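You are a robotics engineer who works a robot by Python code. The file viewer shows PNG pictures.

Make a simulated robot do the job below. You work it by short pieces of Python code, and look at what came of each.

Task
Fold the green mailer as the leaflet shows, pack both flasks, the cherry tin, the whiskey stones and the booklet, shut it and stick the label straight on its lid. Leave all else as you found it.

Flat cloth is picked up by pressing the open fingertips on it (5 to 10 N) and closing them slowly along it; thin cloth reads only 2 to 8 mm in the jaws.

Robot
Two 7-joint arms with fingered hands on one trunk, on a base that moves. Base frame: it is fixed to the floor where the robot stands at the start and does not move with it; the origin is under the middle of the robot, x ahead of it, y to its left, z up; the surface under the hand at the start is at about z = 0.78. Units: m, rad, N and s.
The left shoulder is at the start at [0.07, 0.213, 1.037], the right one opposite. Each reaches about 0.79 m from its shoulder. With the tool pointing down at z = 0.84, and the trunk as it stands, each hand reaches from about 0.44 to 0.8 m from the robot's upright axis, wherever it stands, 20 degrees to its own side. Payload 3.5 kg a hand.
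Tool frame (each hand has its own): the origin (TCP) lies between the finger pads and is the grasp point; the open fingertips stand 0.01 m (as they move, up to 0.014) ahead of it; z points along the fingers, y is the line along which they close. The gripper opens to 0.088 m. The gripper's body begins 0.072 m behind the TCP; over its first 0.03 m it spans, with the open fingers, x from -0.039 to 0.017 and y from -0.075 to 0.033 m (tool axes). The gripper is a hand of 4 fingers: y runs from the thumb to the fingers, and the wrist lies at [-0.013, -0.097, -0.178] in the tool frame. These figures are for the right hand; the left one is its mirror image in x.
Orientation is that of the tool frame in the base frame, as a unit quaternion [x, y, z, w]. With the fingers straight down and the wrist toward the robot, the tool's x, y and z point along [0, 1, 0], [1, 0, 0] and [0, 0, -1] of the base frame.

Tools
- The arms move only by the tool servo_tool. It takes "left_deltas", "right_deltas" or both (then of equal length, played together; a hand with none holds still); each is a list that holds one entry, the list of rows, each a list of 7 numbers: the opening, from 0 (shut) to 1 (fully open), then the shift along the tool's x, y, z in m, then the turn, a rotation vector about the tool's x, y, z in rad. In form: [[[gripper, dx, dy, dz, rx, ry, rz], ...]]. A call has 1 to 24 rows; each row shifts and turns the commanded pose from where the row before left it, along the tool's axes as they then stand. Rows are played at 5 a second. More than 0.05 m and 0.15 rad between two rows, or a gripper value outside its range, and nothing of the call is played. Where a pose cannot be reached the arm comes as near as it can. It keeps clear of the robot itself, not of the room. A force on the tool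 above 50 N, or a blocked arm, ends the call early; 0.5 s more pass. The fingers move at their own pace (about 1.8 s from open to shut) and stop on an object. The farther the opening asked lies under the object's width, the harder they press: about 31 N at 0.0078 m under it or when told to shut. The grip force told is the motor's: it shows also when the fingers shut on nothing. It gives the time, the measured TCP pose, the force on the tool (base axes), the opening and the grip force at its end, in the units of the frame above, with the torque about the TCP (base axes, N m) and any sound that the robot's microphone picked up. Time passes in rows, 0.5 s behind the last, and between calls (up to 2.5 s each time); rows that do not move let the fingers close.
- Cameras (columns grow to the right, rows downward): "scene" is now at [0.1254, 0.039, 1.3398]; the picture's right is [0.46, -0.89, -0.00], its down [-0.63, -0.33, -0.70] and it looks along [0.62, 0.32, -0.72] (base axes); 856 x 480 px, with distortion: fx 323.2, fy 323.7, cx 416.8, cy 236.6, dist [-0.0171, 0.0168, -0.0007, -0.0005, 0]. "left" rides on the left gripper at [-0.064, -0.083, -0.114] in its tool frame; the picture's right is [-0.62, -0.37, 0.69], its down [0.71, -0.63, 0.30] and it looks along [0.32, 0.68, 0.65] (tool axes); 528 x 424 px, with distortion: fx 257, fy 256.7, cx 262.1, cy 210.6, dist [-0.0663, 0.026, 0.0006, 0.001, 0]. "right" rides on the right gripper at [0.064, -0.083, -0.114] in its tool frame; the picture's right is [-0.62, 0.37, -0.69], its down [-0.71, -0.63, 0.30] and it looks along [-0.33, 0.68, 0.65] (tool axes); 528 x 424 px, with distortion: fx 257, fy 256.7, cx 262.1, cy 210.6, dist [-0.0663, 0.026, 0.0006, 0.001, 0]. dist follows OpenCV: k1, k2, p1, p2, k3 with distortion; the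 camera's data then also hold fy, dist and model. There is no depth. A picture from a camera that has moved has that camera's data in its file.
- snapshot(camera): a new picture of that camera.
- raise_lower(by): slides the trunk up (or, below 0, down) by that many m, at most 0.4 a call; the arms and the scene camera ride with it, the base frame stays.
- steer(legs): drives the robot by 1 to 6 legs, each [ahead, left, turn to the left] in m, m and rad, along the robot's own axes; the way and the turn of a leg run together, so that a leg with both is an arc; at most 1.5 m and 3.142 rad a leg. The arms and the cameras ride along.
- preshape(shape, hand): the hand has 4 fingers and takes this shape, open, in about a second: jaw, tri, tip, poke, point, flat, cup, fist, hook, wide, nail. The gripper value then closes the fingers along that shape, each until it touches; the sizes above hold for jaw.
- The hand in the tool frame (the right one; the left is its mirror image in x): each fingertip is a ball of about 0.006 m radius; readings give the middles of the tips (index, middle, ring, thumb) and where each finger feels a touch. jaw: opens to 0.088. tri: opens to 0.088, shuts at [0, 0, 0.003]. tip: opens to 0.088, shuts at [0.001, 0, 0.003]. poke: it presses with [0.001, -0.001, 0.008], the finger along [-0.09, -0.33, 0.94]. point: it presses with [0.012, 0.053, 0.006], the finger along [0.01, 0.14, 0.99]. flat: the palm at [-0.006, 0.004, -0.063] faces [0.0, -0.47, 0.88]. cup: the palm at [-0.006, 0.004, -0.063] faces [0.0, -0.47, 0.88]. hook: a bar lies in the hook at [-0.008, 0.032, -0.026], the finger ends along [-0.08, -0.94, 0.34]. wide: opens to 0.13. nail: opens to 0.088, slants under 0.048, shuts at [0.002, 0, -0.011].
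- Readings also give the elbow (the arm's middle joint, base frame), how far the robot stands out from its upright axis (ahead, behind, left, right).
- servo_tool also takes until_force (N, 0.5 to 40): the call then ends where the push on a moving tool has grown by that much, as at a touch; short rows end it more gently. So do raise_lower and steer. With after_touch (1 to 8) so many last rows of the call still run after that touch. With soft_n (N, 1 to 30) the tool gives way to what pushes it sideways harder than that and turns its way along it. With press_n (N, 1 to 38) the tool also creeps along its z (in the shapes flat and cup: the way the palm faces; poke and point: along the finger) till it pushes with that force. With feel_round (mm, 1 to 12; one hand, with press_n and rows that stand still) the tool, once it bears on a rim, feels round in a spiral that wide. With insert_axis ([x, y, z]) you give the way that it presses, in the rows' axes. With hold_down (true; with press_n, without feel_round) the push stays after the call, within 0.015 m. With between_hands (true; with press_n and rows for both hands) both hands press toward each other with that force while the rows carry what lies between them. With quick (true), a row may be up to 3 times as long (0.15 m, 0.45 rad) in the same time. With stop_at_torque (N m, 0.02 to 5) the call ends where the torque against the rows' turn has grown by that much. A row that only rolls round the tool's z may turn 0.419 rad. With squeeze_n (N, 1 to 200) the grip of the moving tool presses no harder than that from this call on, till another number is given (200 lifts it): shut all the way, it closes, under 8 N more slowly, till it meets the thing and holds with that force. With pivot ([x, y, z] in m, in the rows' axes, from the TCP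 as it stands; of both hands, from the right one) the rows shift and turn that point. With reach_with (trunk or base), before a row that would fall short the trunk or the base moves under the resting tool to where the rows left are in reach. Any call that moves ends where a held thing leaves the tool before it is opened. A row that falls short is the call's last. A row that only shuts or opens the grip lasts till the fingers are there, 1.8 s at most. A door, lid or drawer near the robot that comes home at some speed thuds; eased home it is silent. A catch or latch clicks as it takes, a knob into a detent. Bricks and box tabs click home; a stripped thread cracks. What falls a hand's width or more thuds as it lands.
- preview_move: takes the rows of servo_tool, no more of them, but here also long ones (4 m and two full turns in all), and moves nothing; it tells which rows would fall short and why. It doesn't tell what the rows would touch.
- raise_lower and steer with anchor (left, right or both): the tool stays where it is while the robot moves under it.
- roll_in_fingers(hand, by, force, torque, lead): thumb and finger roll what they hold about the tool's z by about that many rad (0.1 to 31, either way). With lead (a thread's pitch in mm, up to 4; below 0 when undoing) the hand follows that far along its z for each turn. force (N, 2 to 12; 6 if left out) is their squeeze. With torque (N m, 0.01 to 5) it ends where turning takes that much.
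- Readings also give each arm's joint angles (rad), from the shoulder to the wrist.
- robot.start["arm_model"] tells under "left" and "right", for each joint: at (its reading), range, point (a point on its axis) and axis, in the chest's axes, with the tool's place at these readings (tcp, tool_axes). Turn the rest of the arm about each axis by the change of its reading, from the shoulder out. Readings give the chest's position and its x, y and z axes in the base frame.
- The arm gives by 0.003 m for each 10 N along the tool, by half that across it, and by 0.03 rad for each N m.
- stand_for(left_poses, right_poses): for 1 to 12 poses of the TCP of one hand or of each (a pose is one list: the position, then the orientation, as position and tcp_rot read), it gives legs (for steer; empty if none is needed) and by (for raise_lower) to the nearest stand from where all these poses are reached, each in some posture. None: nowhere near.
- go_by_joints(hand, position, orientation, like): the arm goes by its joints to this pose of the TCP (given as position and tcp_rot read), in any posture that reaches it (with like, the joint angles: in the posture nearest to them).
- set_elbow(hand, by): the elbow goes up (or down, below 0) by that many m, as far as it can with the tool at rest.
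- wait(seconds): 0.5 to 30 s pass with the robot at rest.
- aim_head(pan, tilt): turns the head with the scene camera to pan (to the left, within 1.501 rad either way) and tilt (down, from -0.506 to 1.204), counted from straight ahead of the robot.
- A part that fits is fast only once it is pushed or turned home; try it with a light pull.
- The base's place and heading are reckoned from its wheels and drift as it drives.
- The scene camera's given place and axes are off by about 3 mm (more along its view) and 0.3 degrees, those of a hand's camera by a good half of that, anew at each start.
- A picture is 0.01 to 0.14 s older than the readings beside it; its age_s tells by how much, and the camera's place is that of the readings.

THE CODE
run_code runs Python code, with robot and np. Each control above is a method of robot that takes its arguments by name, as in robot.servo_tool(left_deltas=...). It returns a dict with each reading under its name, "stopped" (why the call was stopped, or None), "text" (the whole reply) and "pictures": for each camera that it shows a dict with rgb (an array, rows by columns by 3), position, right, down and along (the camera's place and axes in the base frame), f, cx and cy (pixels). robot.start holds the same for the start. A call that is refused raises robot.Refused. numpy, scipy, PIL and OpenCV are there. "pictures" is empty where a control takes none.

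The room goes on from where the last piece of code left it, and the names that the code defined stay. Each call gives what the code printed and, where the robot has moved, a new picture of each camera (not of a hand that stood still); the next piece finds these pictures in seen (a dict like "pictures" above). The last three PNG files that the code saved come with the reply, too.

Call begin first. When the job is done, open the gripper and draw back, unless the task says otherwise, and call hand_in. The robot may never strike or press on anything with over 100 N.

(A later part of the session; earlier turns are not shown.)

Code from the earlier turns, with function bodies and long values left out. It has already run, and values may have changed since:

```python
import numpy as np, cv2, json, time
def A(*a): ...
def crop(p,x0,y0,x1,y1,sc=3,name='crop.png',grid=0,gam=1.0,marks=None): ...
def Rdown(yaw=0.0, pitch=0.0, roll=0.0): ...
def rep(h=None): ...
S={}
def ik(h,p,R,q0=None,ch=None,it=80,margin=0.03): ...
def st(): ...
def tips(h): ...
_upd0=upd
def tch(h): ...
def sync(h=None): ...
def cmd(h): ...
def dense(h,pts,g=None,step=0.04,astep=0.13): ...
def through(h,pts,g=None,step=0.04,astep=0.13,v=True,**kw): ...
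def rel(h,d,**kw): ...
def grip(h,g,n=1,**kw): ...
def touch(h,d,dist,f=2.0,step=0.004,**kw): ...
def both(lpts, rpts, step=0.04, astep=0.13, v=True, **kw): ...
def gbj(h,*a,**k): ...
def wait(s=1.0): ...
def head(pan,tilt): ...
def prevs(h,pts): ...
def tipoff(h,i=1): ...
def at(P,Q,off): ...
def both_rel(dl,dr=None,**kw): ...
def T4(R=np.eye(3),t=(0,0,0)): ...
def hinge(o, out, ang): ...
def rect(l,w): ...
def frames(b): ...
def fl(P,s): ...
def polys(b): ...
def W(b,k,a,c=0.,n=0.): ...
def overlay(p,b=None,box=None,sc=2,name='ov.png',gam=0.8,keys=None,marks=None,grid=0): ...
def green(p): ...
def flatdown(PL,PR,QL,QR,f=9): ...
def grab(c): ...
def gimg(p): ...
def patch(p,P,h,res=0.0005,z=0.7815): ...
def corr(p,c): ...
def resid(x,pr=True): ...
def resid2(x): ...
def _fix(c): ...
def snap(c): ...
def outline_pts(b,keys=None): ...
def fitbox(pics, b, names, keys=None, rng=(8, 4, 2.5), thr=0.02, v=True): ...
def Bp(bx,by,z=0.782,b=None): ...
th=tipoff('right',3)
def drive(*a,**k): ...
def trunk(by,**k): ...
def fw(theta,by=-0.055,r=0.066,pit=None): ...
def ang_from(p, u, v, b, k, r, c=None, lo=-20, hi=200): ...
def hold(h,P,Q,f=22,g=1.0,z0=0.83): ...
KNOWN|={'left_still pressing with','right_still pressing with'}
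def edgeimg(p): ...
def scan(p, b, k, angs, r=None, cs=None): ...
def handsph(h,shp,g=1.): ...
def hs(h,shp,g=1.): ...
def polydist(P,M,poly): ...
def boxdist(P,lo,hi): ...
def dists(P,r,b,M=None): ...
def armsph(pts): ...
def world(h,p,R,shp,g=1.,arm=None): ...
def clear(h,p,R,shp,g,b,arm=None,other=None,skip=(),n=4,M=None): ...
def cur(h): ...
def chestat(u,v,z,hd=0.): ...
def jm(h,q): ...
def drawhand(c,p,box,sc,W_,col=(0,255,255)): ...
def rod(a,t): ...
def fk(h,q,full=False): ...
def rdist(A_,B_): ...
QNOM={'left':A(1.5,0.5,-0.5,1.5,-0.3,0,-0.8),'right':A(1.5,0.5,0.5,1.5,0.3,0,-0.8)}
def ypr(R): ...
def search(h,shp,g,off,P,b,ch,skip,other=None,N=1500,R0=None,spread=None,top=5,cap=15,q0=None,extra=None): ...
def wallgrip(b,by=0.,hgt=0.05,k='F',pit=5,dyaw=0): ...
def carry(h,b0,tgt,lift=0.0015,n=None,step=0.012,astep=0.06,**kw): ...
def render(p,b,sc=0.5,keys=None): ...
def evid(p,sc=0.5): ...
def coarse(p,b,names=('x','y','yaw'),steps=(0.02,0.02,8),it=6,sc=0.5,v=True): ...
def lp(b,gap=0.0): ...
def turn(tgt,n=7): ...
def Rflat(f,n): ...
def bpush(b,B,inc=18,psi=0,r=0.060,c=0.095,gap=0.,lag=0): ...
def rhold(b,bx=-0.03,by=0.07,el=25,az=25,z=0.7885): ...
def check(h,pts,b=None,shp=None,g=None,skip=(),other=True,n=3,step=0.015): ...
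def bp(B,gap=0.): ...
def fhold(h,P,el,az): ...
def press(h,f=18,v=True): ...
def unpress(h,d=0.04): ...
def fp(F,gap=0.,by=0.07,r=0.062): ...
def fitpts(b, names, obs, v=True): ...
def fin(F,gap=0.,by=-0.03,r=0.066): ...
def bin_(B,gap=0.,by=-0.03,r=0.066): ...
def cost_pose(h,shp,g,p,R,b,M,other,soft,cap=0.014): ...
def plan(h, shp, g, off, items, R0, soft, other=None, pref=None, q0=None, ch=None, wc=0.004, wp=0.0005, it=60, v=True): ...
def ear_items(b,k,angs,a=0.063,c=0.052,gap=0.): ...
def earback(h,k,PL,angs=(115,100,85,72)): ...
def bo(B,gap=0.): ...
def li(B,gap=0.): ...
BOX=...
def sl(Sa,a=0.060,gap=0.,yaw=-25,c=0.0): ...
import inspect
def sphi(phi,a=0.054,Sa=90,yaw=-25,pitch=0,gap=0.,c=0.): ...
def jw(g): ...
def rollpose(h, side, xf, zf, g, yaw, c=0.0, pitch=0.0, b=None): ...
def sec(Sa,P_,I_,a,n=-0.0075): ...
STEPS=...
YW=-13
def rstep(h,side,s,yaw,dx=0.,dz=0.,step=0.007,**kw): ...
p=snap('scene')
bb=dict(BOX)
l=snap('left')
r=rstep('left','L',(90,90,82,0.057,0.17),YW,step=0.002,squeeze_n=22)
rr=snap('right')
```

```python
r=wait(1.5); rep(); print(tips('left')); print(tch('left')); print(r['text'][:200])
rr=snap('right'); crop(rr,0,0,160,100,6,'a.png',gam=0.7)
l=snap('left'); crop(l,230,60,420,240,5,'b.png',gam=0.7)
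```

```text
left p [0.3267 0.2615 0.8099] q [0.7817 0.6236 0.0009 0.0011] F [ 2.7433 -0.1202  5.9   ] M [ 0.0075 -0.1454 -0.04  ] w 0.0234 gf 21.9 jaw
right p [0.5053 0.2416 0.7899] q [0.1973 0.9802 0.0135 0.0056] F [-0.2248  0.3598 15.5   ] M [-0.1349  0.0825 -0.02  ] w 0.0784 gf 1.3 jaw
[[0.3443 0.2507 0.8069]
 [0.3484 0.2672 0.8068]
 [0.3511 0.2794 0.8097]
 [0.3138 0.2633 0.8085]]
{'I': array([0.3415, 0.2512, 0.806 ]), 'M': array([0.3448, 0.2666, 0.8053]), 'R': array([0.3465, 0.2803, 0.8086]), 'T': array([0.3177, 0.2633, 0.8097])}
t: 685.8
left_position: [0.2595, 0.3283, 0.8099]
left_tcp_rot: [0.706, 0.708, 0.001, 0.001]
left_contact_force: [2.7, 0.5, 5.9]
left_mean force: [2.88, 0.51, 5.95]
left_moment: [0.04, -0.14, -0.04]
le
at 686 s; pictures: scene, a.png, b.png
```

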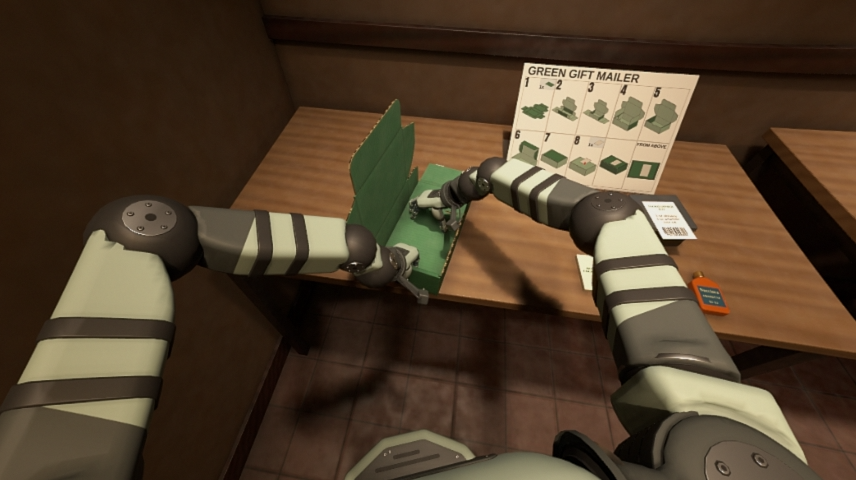

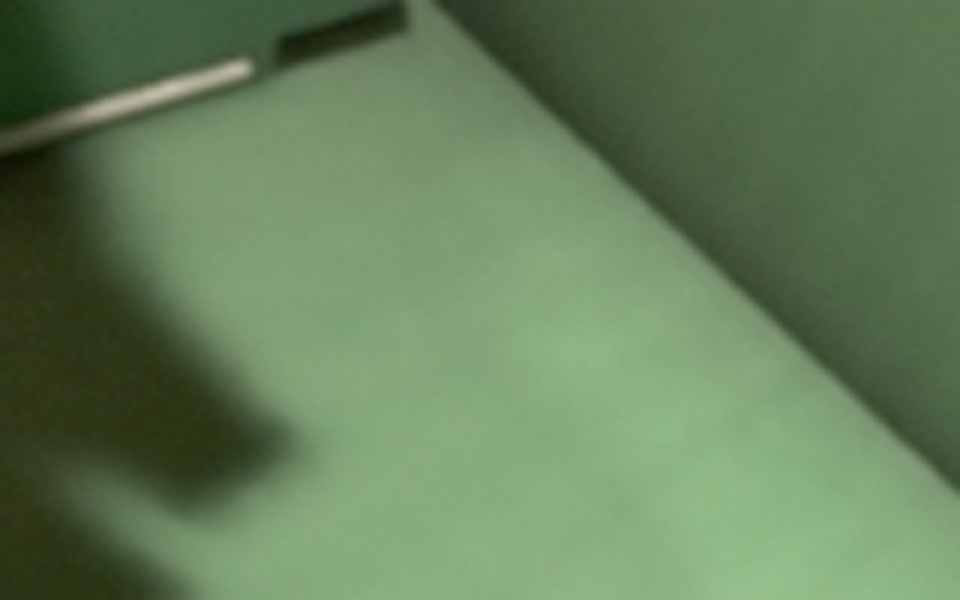

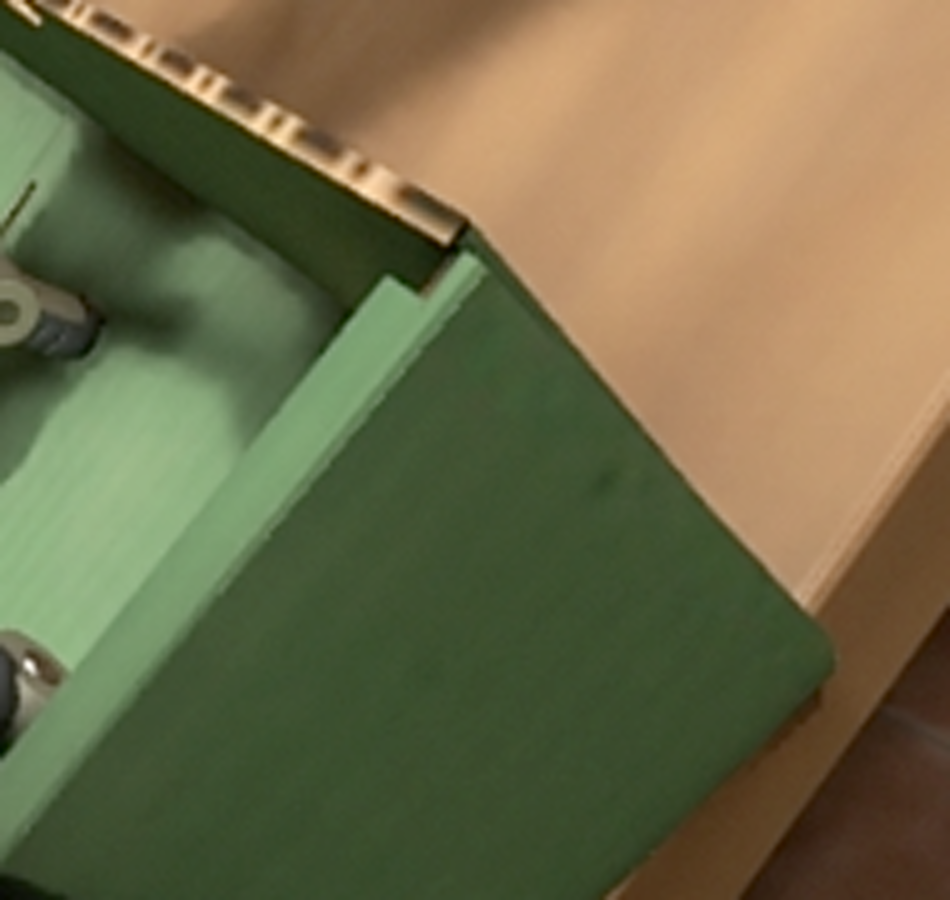

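```python
inw=Bp(0,0)-Bp(0,1)
p_,Q=cmd('left')
r=through('left',[(p_+A(0,0,0.003)-inw*0.001,Q,0.0)],step=0.001,squeeze_n=32); rep('left')
r=wait(1.5); rep(); print(tch('left'))
rr=snap('right'); crop(rr,0,0,160,100,6,'a.png',gam=0.7)
l=snap('left'); crop(l,230,60,420,240,5,'b.png',gam=0.7)
```

```text
left at [0.324  0.2651 0.8093] err [-0.7  1.4 -2.3] 0.5 deg F [-1.6  2.3  0.4] w 0.0126 T {'I': [0.3278, 0.253, 0.8077], 'M': [0.3324, 0.2718, 0.8088], 'T': [0.321, 0.2649, 0.8098]} 
left p [0.324  0.2651 0.8093] q [ 0.7808  0.6247 -0.0007 -0.0031] F [-1.6188  2.3237  0.4   ] M [ 0.0172 -0.0142  0.15  ] w 0.0126 gf 30.8 jaw
left p [0.3228 0.2635 0.8095] q [ 0.7826  0.6225 -0.0016 -0.0032] F [-1.3938  3.2981  0.    ] M [ 0.0292 -0.0067  0.01  ] w 0.0118 gf 31.1 jaw
right p [0.5057 0.2412 0.7909] q [0.1973 0.9803 0.0115 0.0053] F [ 0.622 -0.862 14.5  ] M [-0.051   0.0015 -0.07  ] w 0.0784 gf 0.1 jaw
{'I': array([0.3279, 0.2553, 0.8076]), 'M': array([0.3305, 0.2699, 0.8081]), 'R': array([0.3334, 0.2851, 0.8107]), 'T': array([0.3196, 0.2628, 0.8099])}
at 689 s; pictures: scene, left, a.png, b.png
```

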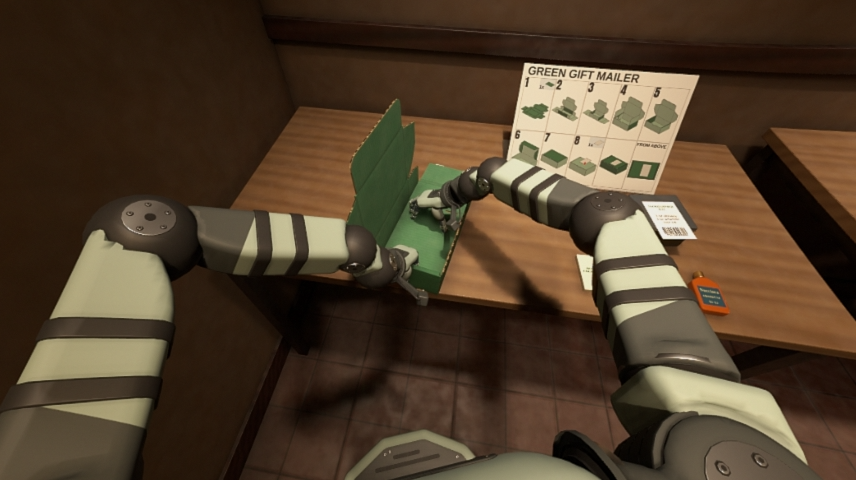

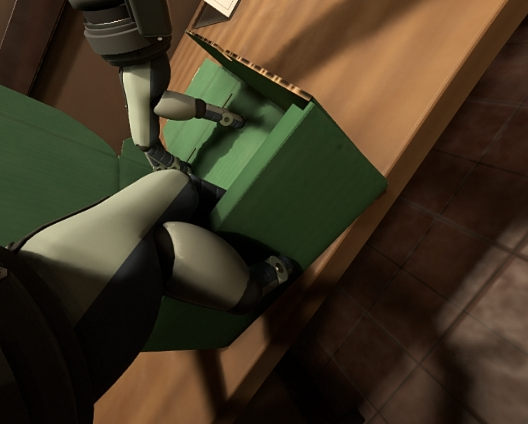

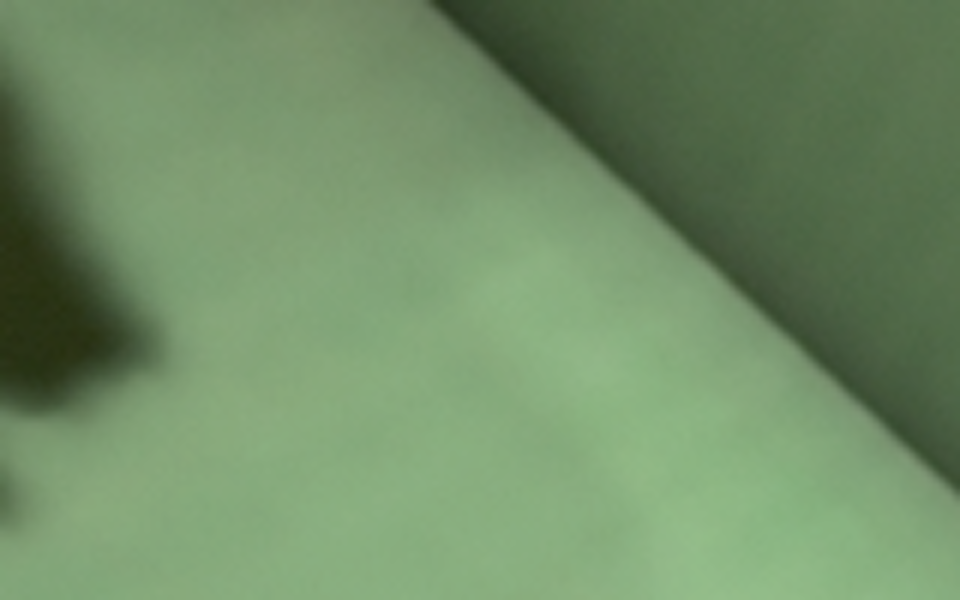

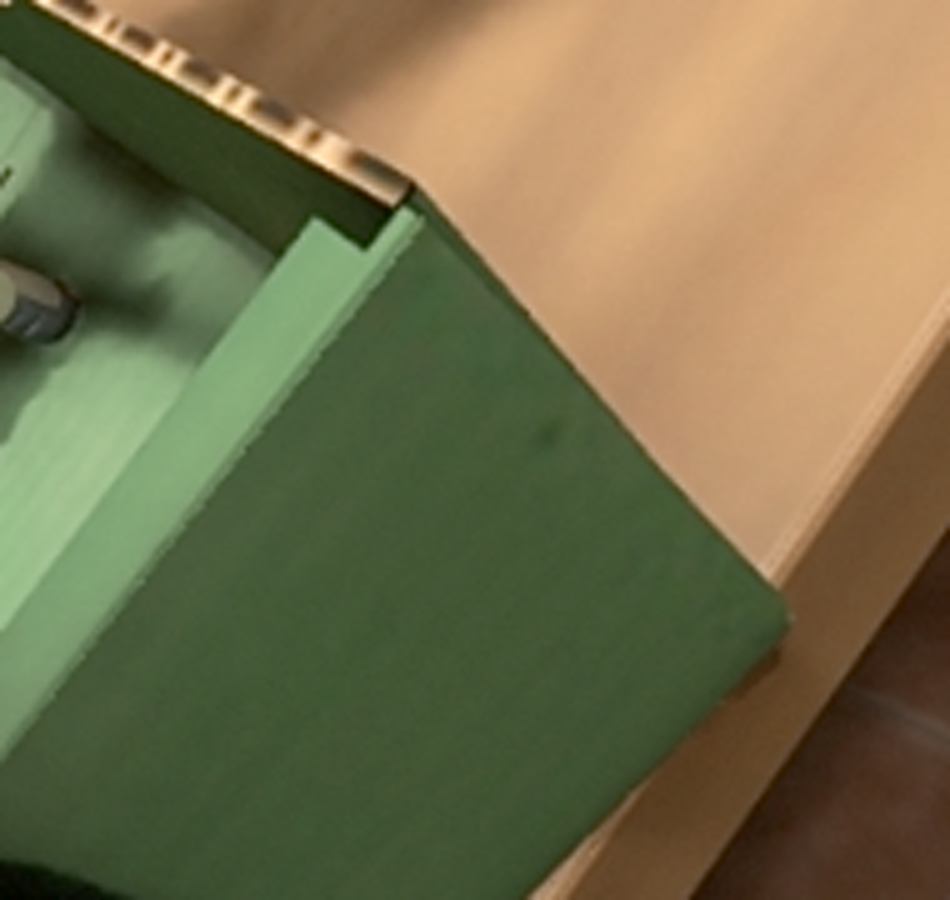

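```python
import json
TXT=[]
def upd(r):
    if 'left_position' in r:
        for k in ('left_touch','right_touch'): S[k]=None
    for k in r:
        if k not in KNOWN: print('   >>',k,':',r[k])
    t=r.get('text') or ''; TXT.append(t)
    for ln in t.split('\n'):
        if any(w in ln.lower() for w in('sound','click','thud','heard','crack','microphone')): print('   SOUND:',ln)
    return _upd0(r)
unpress('right',0.03); sync('right')
p_,Q=cmd('right'); print(ypr(Q))
tgt=[(p_+A(0.0,0,0.02),Rdown(100,5))]
check('right',tgt,n=4)
if prevs('right',tgt): through('right',tgt)
rr=snap('right'); bb=dict(BOX); bb.update(SL=90,PL=90,IL=90); overlay(rr,bb,(0,0,528,424),2,'a.png'); crop(rr,0,0,260,220,4,'b.png',gam=0.7); rep()
```

```text
[67.  1. -0.]
check right [(20.3, 'B', 'R2'), (20.4, 'L', 'R2'), (29.7, 'F', 'T2'), (32.2, 'base', 'T3')] ik 0.000 [ 1.52  0.24  0.96  0.47  0.47 -1.06 -2.07]
right at [0.5034 0.2384 0.8418] err [1.9 0.  1.5] 0.3 deg F [ 0.8  0.6 -0.9] w 0.0798  
left p [0.3261 0.2616 0.8107] q [ 0.7826  0.6225 -0.0018 -0.0022] F [-0.2473  0.2624  0.5   ] M [ 0.    0.   -0.04] w 0.0113 gf 30.9 jaw
right p [0.5034 0.2384 0.8418] q [-0.0859  0.9953  0.044  -0.0061] F [ 0.7646  0.6445 -0.9   ] M [-0.0382 -0.0322  0.01  ] w 0.0798 gf 0.2 jaw
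at 693 s; pictures: scene, right, left, a.png, b.png
```

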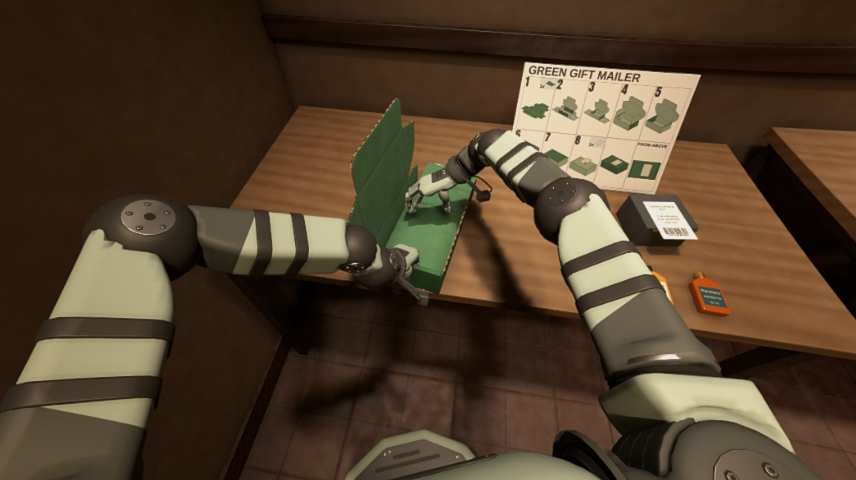

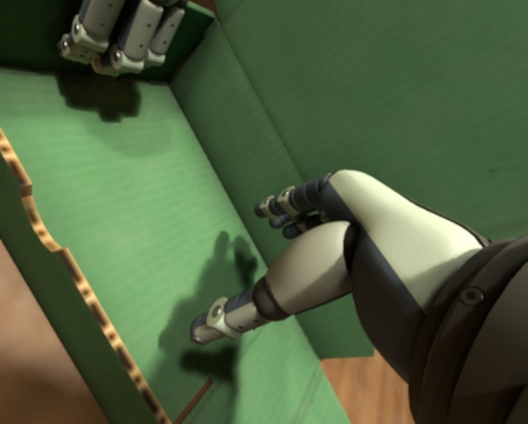

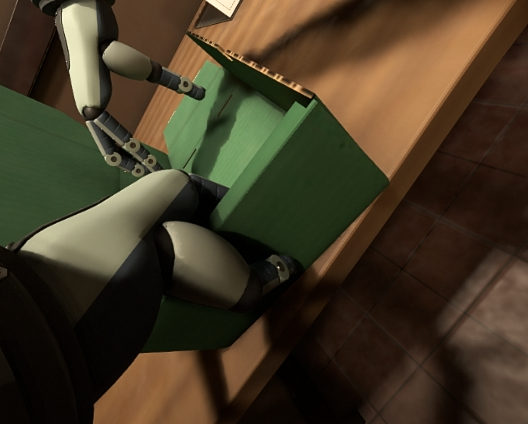

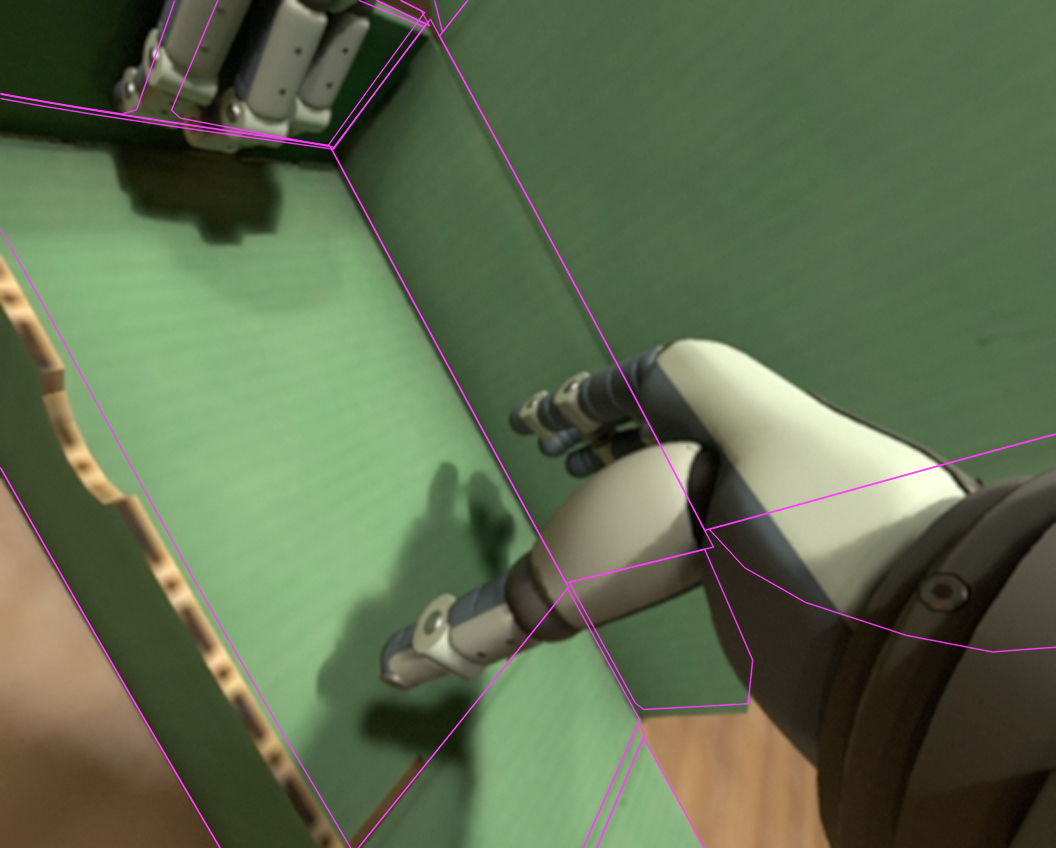

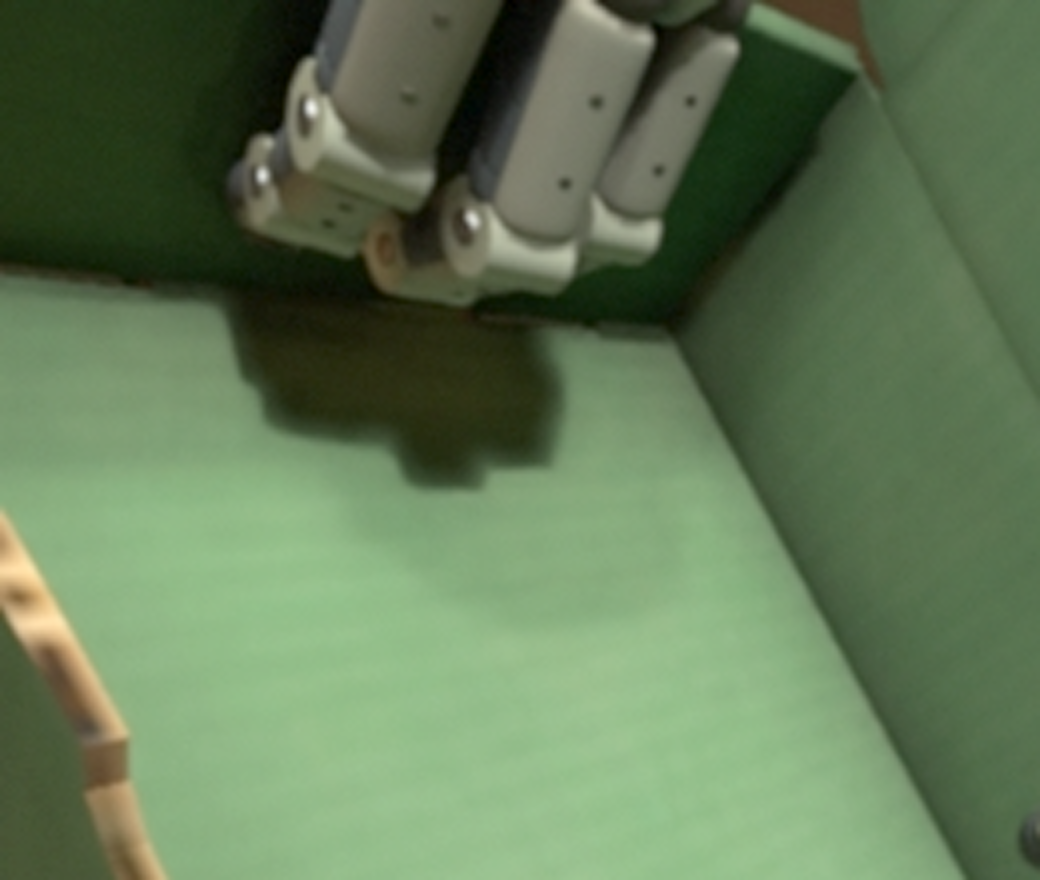

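```python
sync('left'); grip('left',0.3,n=4); rep('left'); print(tch('left'))
rr=snap('right'); crop(rr,0,0,260,160,4,'b.png',gam=0.6)
l=snap('left'); p=snap('scene'); BOX.update(SL=90,PL=90,IL=90)
BOX.update(fitbox([p,l],BOX,['x','y','yaw','B','F','SL']))
overlay(l,BOX,(0,0,528,424),2,'a.png')
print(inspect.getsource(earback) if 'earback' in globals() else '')
```

```text
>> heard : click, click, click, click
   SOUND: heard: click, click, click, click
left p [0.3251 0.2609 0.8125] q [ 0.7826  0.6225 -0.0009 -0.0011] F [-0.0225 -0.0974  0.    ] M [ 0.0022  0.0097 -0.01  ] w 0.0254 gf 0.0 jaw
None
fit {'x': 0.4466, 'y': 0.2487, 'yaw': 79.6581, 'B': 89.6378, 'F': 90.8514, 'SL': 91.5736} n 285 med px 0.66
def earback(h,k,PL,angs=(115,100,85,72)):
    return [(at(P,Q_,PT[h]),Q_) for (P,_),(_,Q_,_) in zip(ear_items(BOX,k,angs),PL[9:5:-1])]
at 696 s; pictures: scene, left, b.png, a.png
```

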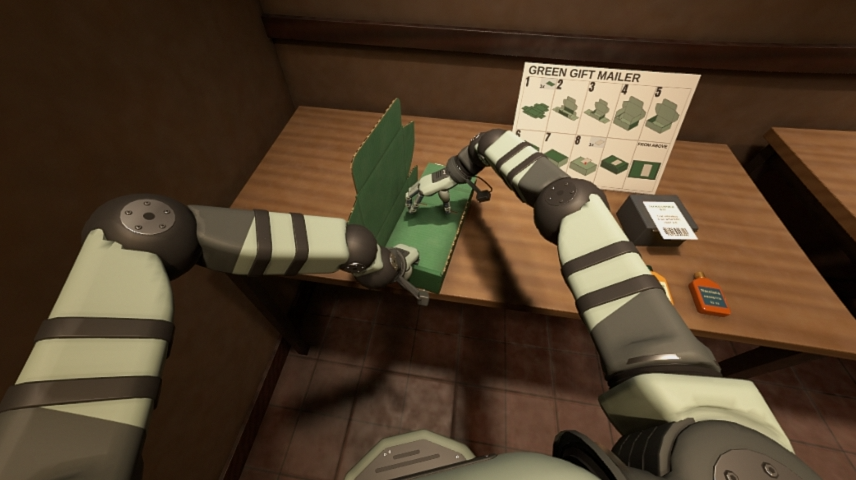

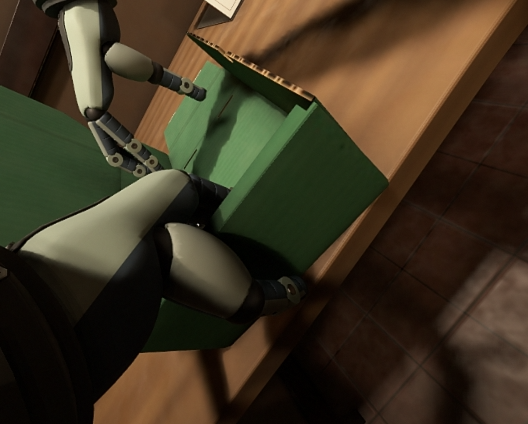

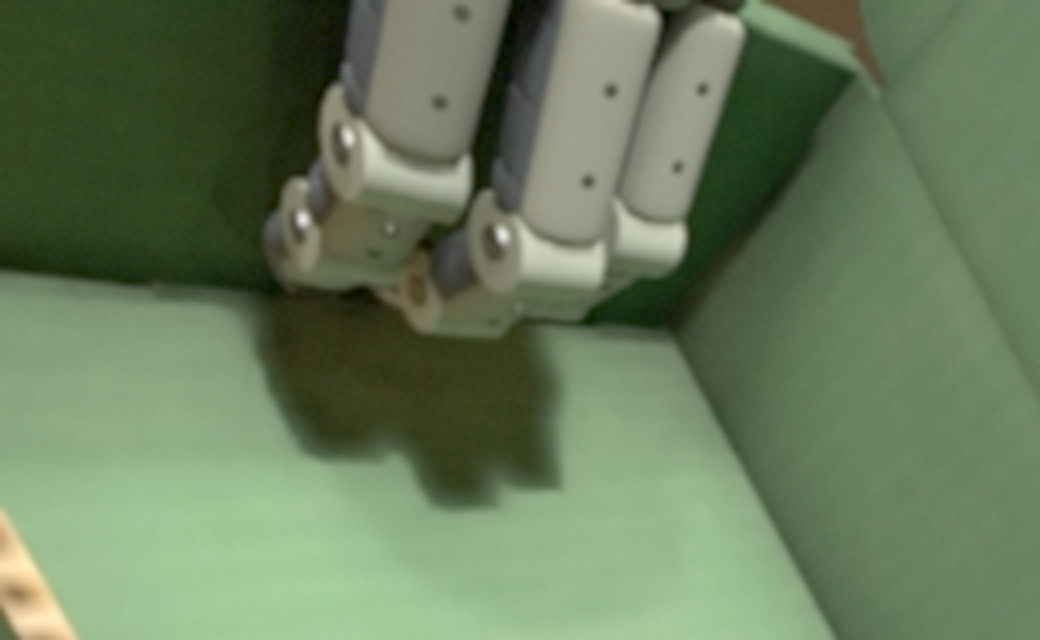

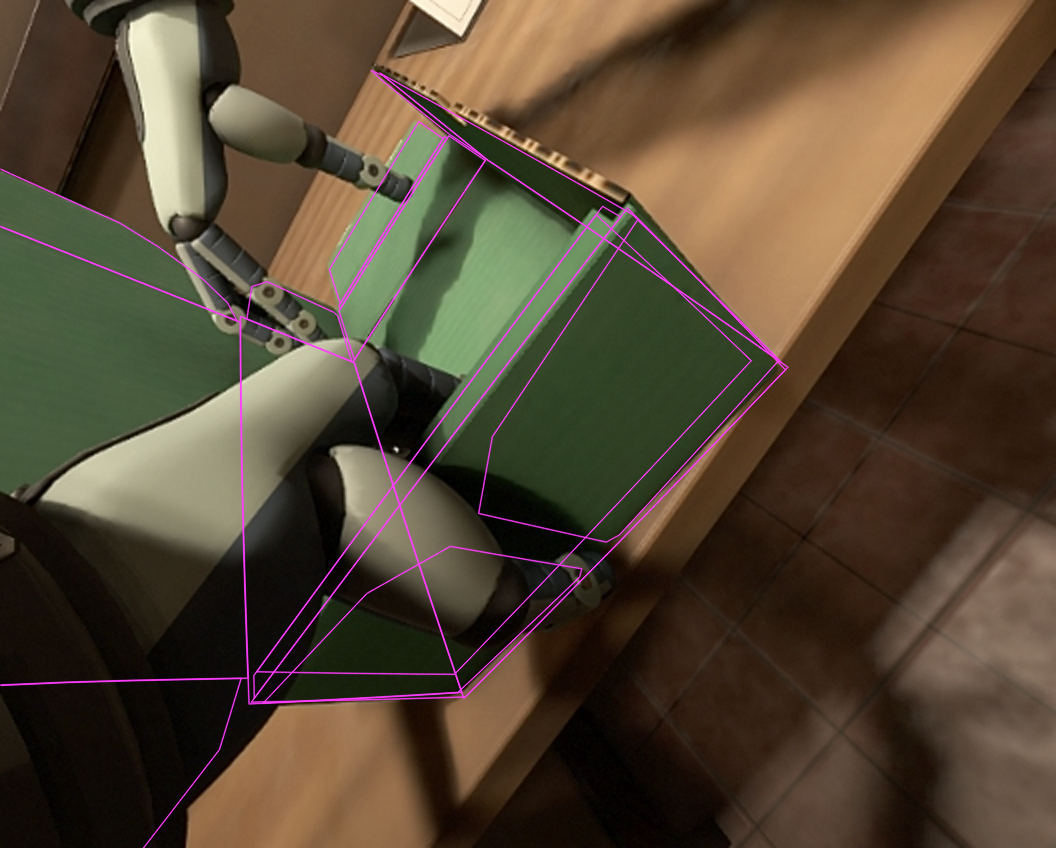

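```python
grip('left',0.4,n=2); rel('left',[0,0,0.033],step=0.012)
p_,Q=cmd('right'); tgt=[(p_+A(-0.02,0.0,0.0),Rdown(115,0))]
check('right',tgt,n=4)
if prevs('right',tgt): through('right',tgt)
rr=snap('right'); crop(rr,0,0,300,200,4,'b.png',gam=0.55); overlay(rr,BOX,(0,0,528,424),2,'a.png')
```

```text
left at [0.324  0.2614 0.8442] err [-2.1 -0.2  0.5] 0.2 deg F [ 1.2 -0.1  0.1] w 0.0333  
check right [(21.2, 'B', 'R2'), (21.4, 'L', 'R2'), (31.1, 'F', 'T2'), (47.6, 'base', 'T3')] ik 0.000 [ 1.54  0.14  0.74  0.4   0.34 -1.27 -2.09]
right at [0.483  0.2386 0.8403] err [1.5 0.2 0. ] 0.4 deg F [-0.5  0.  -0.5] w 0.0798
at 699 s; pictures: scene, right, left, b.png, a.png
```

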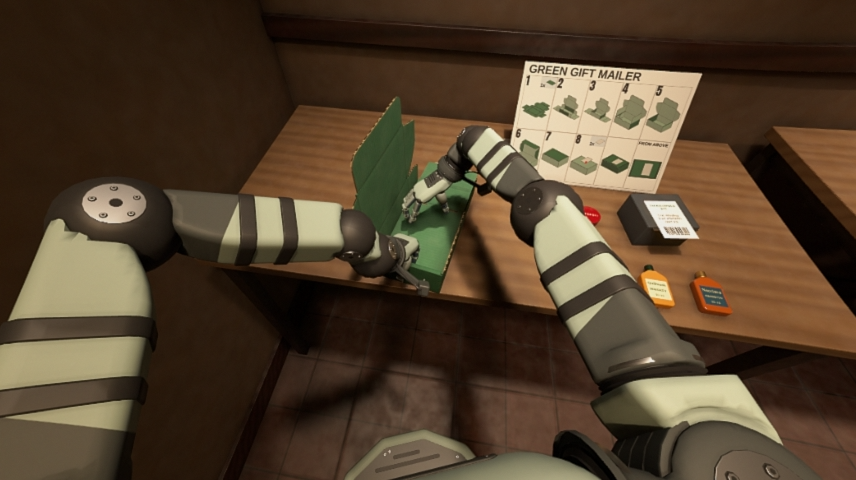

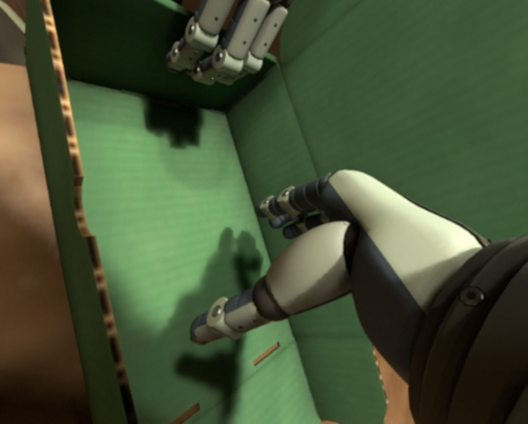

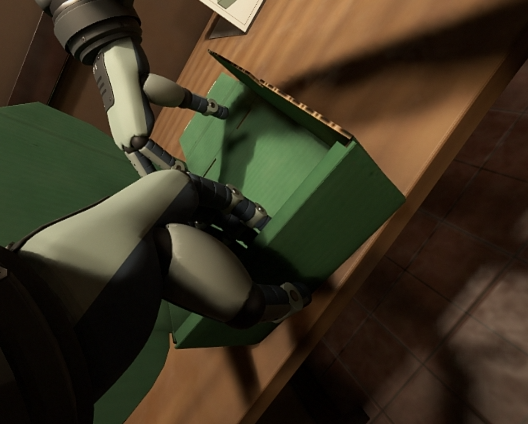

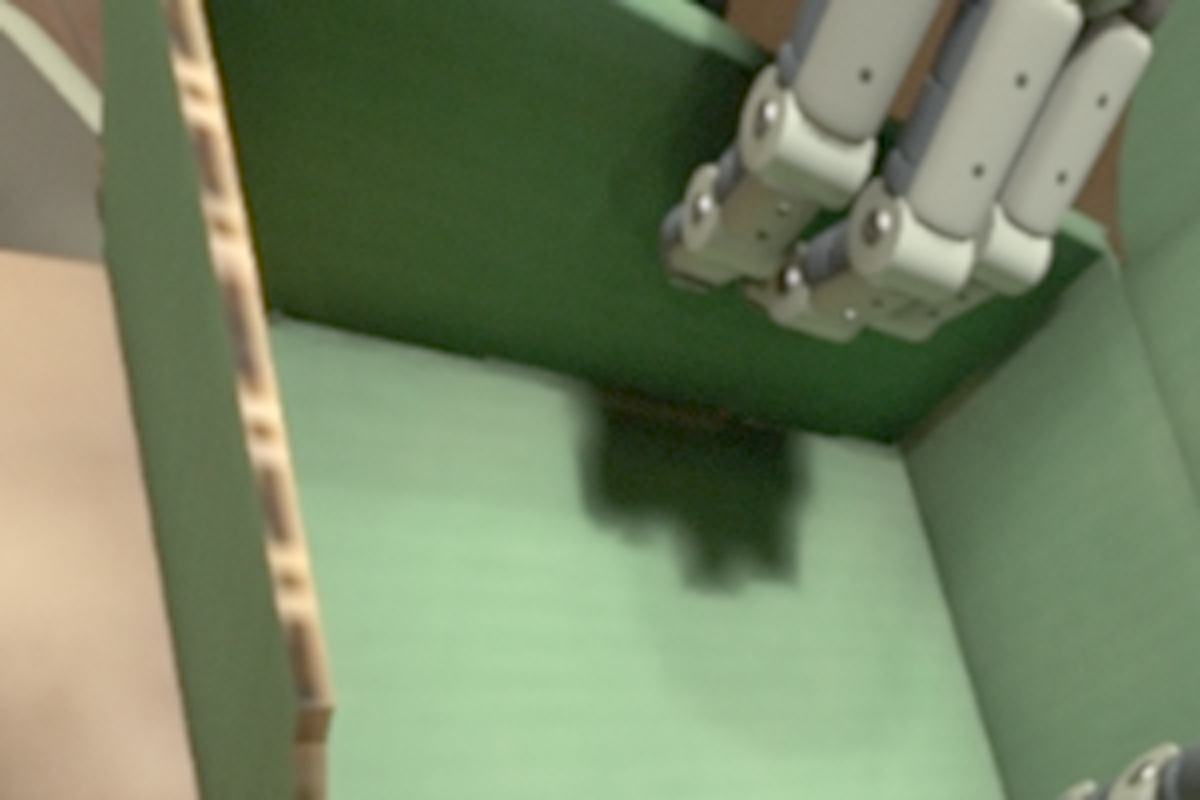

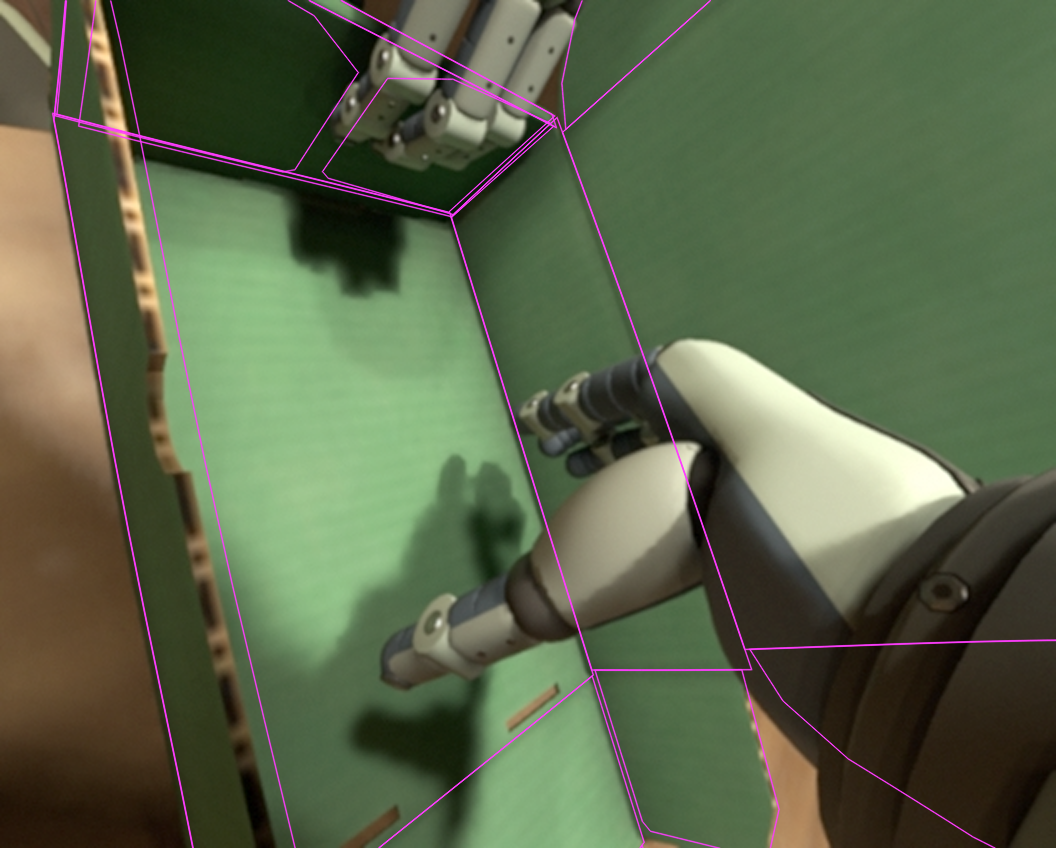

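```python
p_,Q=cmd('right'); tgt=[(p_+A(0.0,-0.005,0.09),Rdown(85,0)),(A(0.42,0.05,0.98),Rdown(60,0)),(A(0.36,-0.08,0.99),Rdown(45,0))]
check('right',tgt,n=3)
if prevs('right',tgt): through('right',tgt)
def sr(Sa,b,a=0.060,gap=0.,dyaw=0,c=0.04):
    bb=dict(b); bb['SR']=Sa; Q=Rdown(90+b['yaw']+dyaw,np.interp(Sa,[0,50,90],[26,15,0])); return at(W(bb,'IR',a,c,-0.0075-gap),Q,th),Q
def keyposes(b):
    K=[]; y=b['yaw']
    K.append(('Lgrip','left',Bp(-0.005,0.121,0.842,b),Rdown(y-92)))
    K.append(('Lanch','left',Bp(0.0,0.06,0.79,b),Rdown(y-10)))
    for Sa in (0,45,90): K.append(('hook%d'%Sa,'right',*sr(Sa,b,c=-0.04)))
    K.append(('roll0','right',Bp(0,-0.165,0.91,b),Rdown(y+90))); K.append(('roll1','right',Bp(0,-0.121,0.81,b),Rdown(y+90)))
    return K
b1=dict(BOX); b1.update(x=0.42,y=0.27,yaw=-25); print(W(b1,'IR',0.06,-0.04),W(b1,'IR',0.06,0.04))
for (u,v,hd) in [(0,0.2,0),(-0.05,0.2,0),(-0.05,0.2,-0.2),(-0.1,0.2,0),(-0.1,0.15,0),(-0.1,0.1,0.2),(-0.05,0.2,0.2)]:
    for z in (1.13,1.22):
        ch=chestat(u,v,z,hd); o=[]
        for n,h,p_,Q in keyposes(b1):
            q,e,a,arm=ik(h,p_,Q,QNOM[h],ch,it=60); o.append('%s %s'%(n,'X%.0f'%((e+.1*a)*1000) if e+.1*a>0.002 else '%.2f/%d'%jm(h,q)))
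        print((u,v,hd,z),' | '.join(o))
```

```text
check right [(23.7, 'L', 'R1'), (24.5, 'B', 'R2'), (28.5, 'F', 'T3')] ik 0.000 [ 2.16  1.66  1.42  2.02  1.34 -0.17 -1.56]
right at [ 0.3631 -0.0798  0.9905] err [3.1 0.2 0.5] 0.4 deg F [ 0.2  0.1 -0.2] w 0.0798  
[0.2682 0.039  0.781 ] [0.3407 0.0052 0.781 ]
(0, 0.2, 0, 1.13) Lgrip 0.40/5 | Lanch 0.37/2 | hook0 0.21/4 | hook45 X26 | hook90 0.12/4 | roll0 0.08/4 | roll1 0.30/4
(0, 0.2, 0, 1.22) Lgrip 0.45/5 | Lanch 0.44/2 | hook0 0.56/4 | hook45 0.12/4 | hook90 0.21/4 | roll0 0.19/4 | roll1 0.50/4
(-0.05, 0.2, 0, 1.13) Lgrip 0.40/5 | Lanch 0.37/2 | hook0 0.33/4 | hook45 0.06/4 | hook90 0.29/4 | roll0 0.27/4 | roll1 0.48/4
(-0.05, 0.2, 0, 1.22) Lgrip 0.46/5 | Lanch 0.41/2 | hook0 0.63/5 | hook45 0.26/4 | hook90 0.38/4 | roll0 0.36/4 | roll1 0.67/4
(-0.05, 0.2, -0.2, 1.13) Lgrip 0.34/5 | Lanch 0.46/4 | hook0 0.45/4 | hook45 0.22/4 | hook90 0.48/4 | roll0 0.45/4 | roll1 0.58/2
(-0.05, 0.2, -0.2, 1.22) Lgrip 0.37/5 | Lanch 0.63/2 | hook0 0.76/5 | hook45 0.39/4 | hook90 0.54/2 | roll0 0.54/4 | roll1 0.51/2
(-0.1, 0.2, 0, 1.13) Lgrip 0.46/4 | Lanch 0.38/2 | hook0 0.47/4 | hook45 0.24/4 | hook90 0.49/4 | roll0 0.47/4 | roll1 0.68/4
(-0.1, 0.2, 0, 1.22) Lgrip 0.17/4 | Lanch 0.41/2 | hook0 0.68/5 | hook45 0.42/4 | hook90 0.57/4 | roll0 0.56/4 | roll1 0.70/2
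(-0.1, 0.15, 0, 1.13) Lgrip 0.40/4 | Lanch 0.48/2 | hook0 0.45/4 | hook45 0.24/4 | hook90 0.57/4 | roll0 0.51/4 | roll1 0.64/2
(-0.1, 0.15, 0, 1.22) Lgrip X3 | Lanch 0.52/2 | hook0 0.69/5 | hook45 0.42/4 | hook90 0.59/2 | roll0 0.60/4 | roll1 0.58/2
(-0.1, 0.1, 0.2, 1.13) Lgrip X30 | Lanch 0.40/2 | hook0 0.33/4 | hook45 0.12/4 | hook90 0.49/4 | roll0 0.39/4 | roll1 0.63/4
(-0.1, 0.1, 0.2, 1.22) Lgrip X49 | Lanch 0.42/2 | hook0 0.55/5 | hook45 0.31/4 | hook90 0.57/4 | roll0 0.48/4 | roll1 0.69/2
(-0.05, 0.2, 0.2, 1.13) Lgrip 0.47/2 | Lanch 0.19/2 | hook0 0.25/4 | hook45 X19 | hook90 0.12/4 | roll0 0.10/4 | roll1 0.31/4
(-0.05, 0.2, 0.2, 1.22) Lgrip 0.24/4 | Lanch 0.23/2 | hook0 0.46/5 | hook45 0.15/4 | hook90 0.22/4 | roll0 0.21/4 | roll1 0.52/4
at 703 s; pictures: scene, right
```

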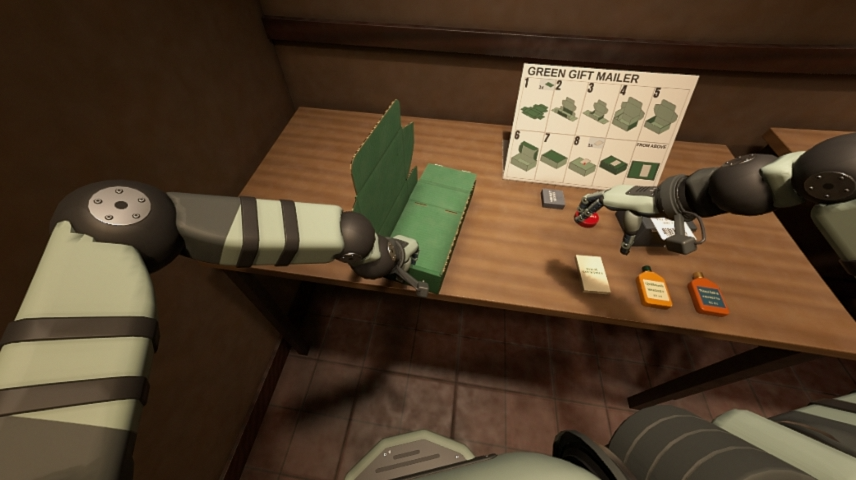

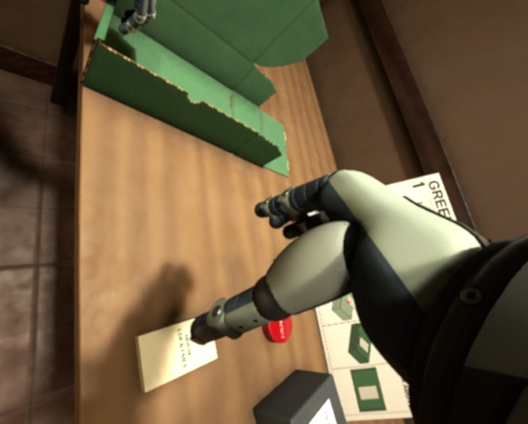

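```python
def lgrip(b,z=0.836): return Bp(-0.008,0.1213,z,b),Rdown(b['yaw']-91)
def bmix(b0,b1,t):
    bb=dict(b0); bb.update({k:b0[k]+(b1[k]-b0[k])*t for k in('x','y','yaw')}); return bb
through('left',[lgrip(BOX)],step=0.005); grip('left',0.0,n=3,squeeze_n=18); rep('left'); print(tch('left'))
b1=dict(BOX); b1.update(x=0.44,y=0.27,yaw=40)
w=[lgrip(bmix(BOX,b1,t)) for t in np.linspace(0,1,9)[1:]]
if prevs('left',w): through('left',w,step=0.012,astep=0.07)
p=snap('scene'); bb=fitbox([p],coarse(p,b1),['x','y','yaw']); overlay(p,bb,None,3,'a.png'); st()
```

```text
left at [0.3256 0.2637 0.8375] err [-0.2  1.1  1.5] 0.4 deg F [1.  0.2 1. ] w 0.0333  
left p [0.3255 0.2636 0.8373] q [ 0.7737  0.6335  0.0011 -0.0009] F [ 0.0224 -1.2367  0.8   ] M [ 0.0322 -0.0382 -0.08  ] w 0.0046 gf 17.7 jaw
{'I': array([0.3287, 0.2572, 0.8346]), 'M': array([0.3312, 0.2717, 0.8344]), 'R': array([0.3337, 0.2863, 0.8358]), 'T': array([0.3206, 0.2646, 0.8351])}
left at [0.3538 0.359  0.8369] err [-2.1  1.2  0.9] 0.3 deg F [-0.5  0.4 -0.4] w 0.0038 T {'I': [0.3529, 0.3527, 0.8331], 'M': [0.3621, 0.3618, 0.834], 'R': [0.3713, 0.3718, 0.8374], 'T': [0.3505, 0.363, 0.8351]} 
coarse {'x': 0.455, 'y': 0.2825, 'yaw': 48.0}
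fit {'x': 0.4477, 'y': 0.281, 'yaw': 48.1588} n 177 med px 0.42
left p [0.3538 0.359  0.8369] q [ 0.9423  0.3347 -0.0002  0.002 ] F [-0.5171  0.4273 -0.4   ] M [-0.0607  0.0038  0.03  ] w 0.0038 gf 17.6 jaw
right p [ 0.3628 -0.08    0.9908] q [ 0.384   0.9233 -0.0008 -0.0021] F [-0.09   -0.3897 -0.4   ] M [-0.027   0.0165 -0.01  ] w 0.0798 gf 0.0 jaw
base [-0.1517  0.1568  0.3501] chest [-0.1486  0.1588  1.1393] out [0.589, 0.265, 0.354, 0.571] elb [0.0837 0.5404 1.1881] [ 0.0932 -0.2924  1.1378]
qL [1.813, 0.297, 0.808, 1.442, 0.225, -0.293, -1.438] qR [2.194, 1.66, 1.379, 2.014, 1.33, -0.166, -1.573]
at 709 s; pictures: scene, left, a.png
```

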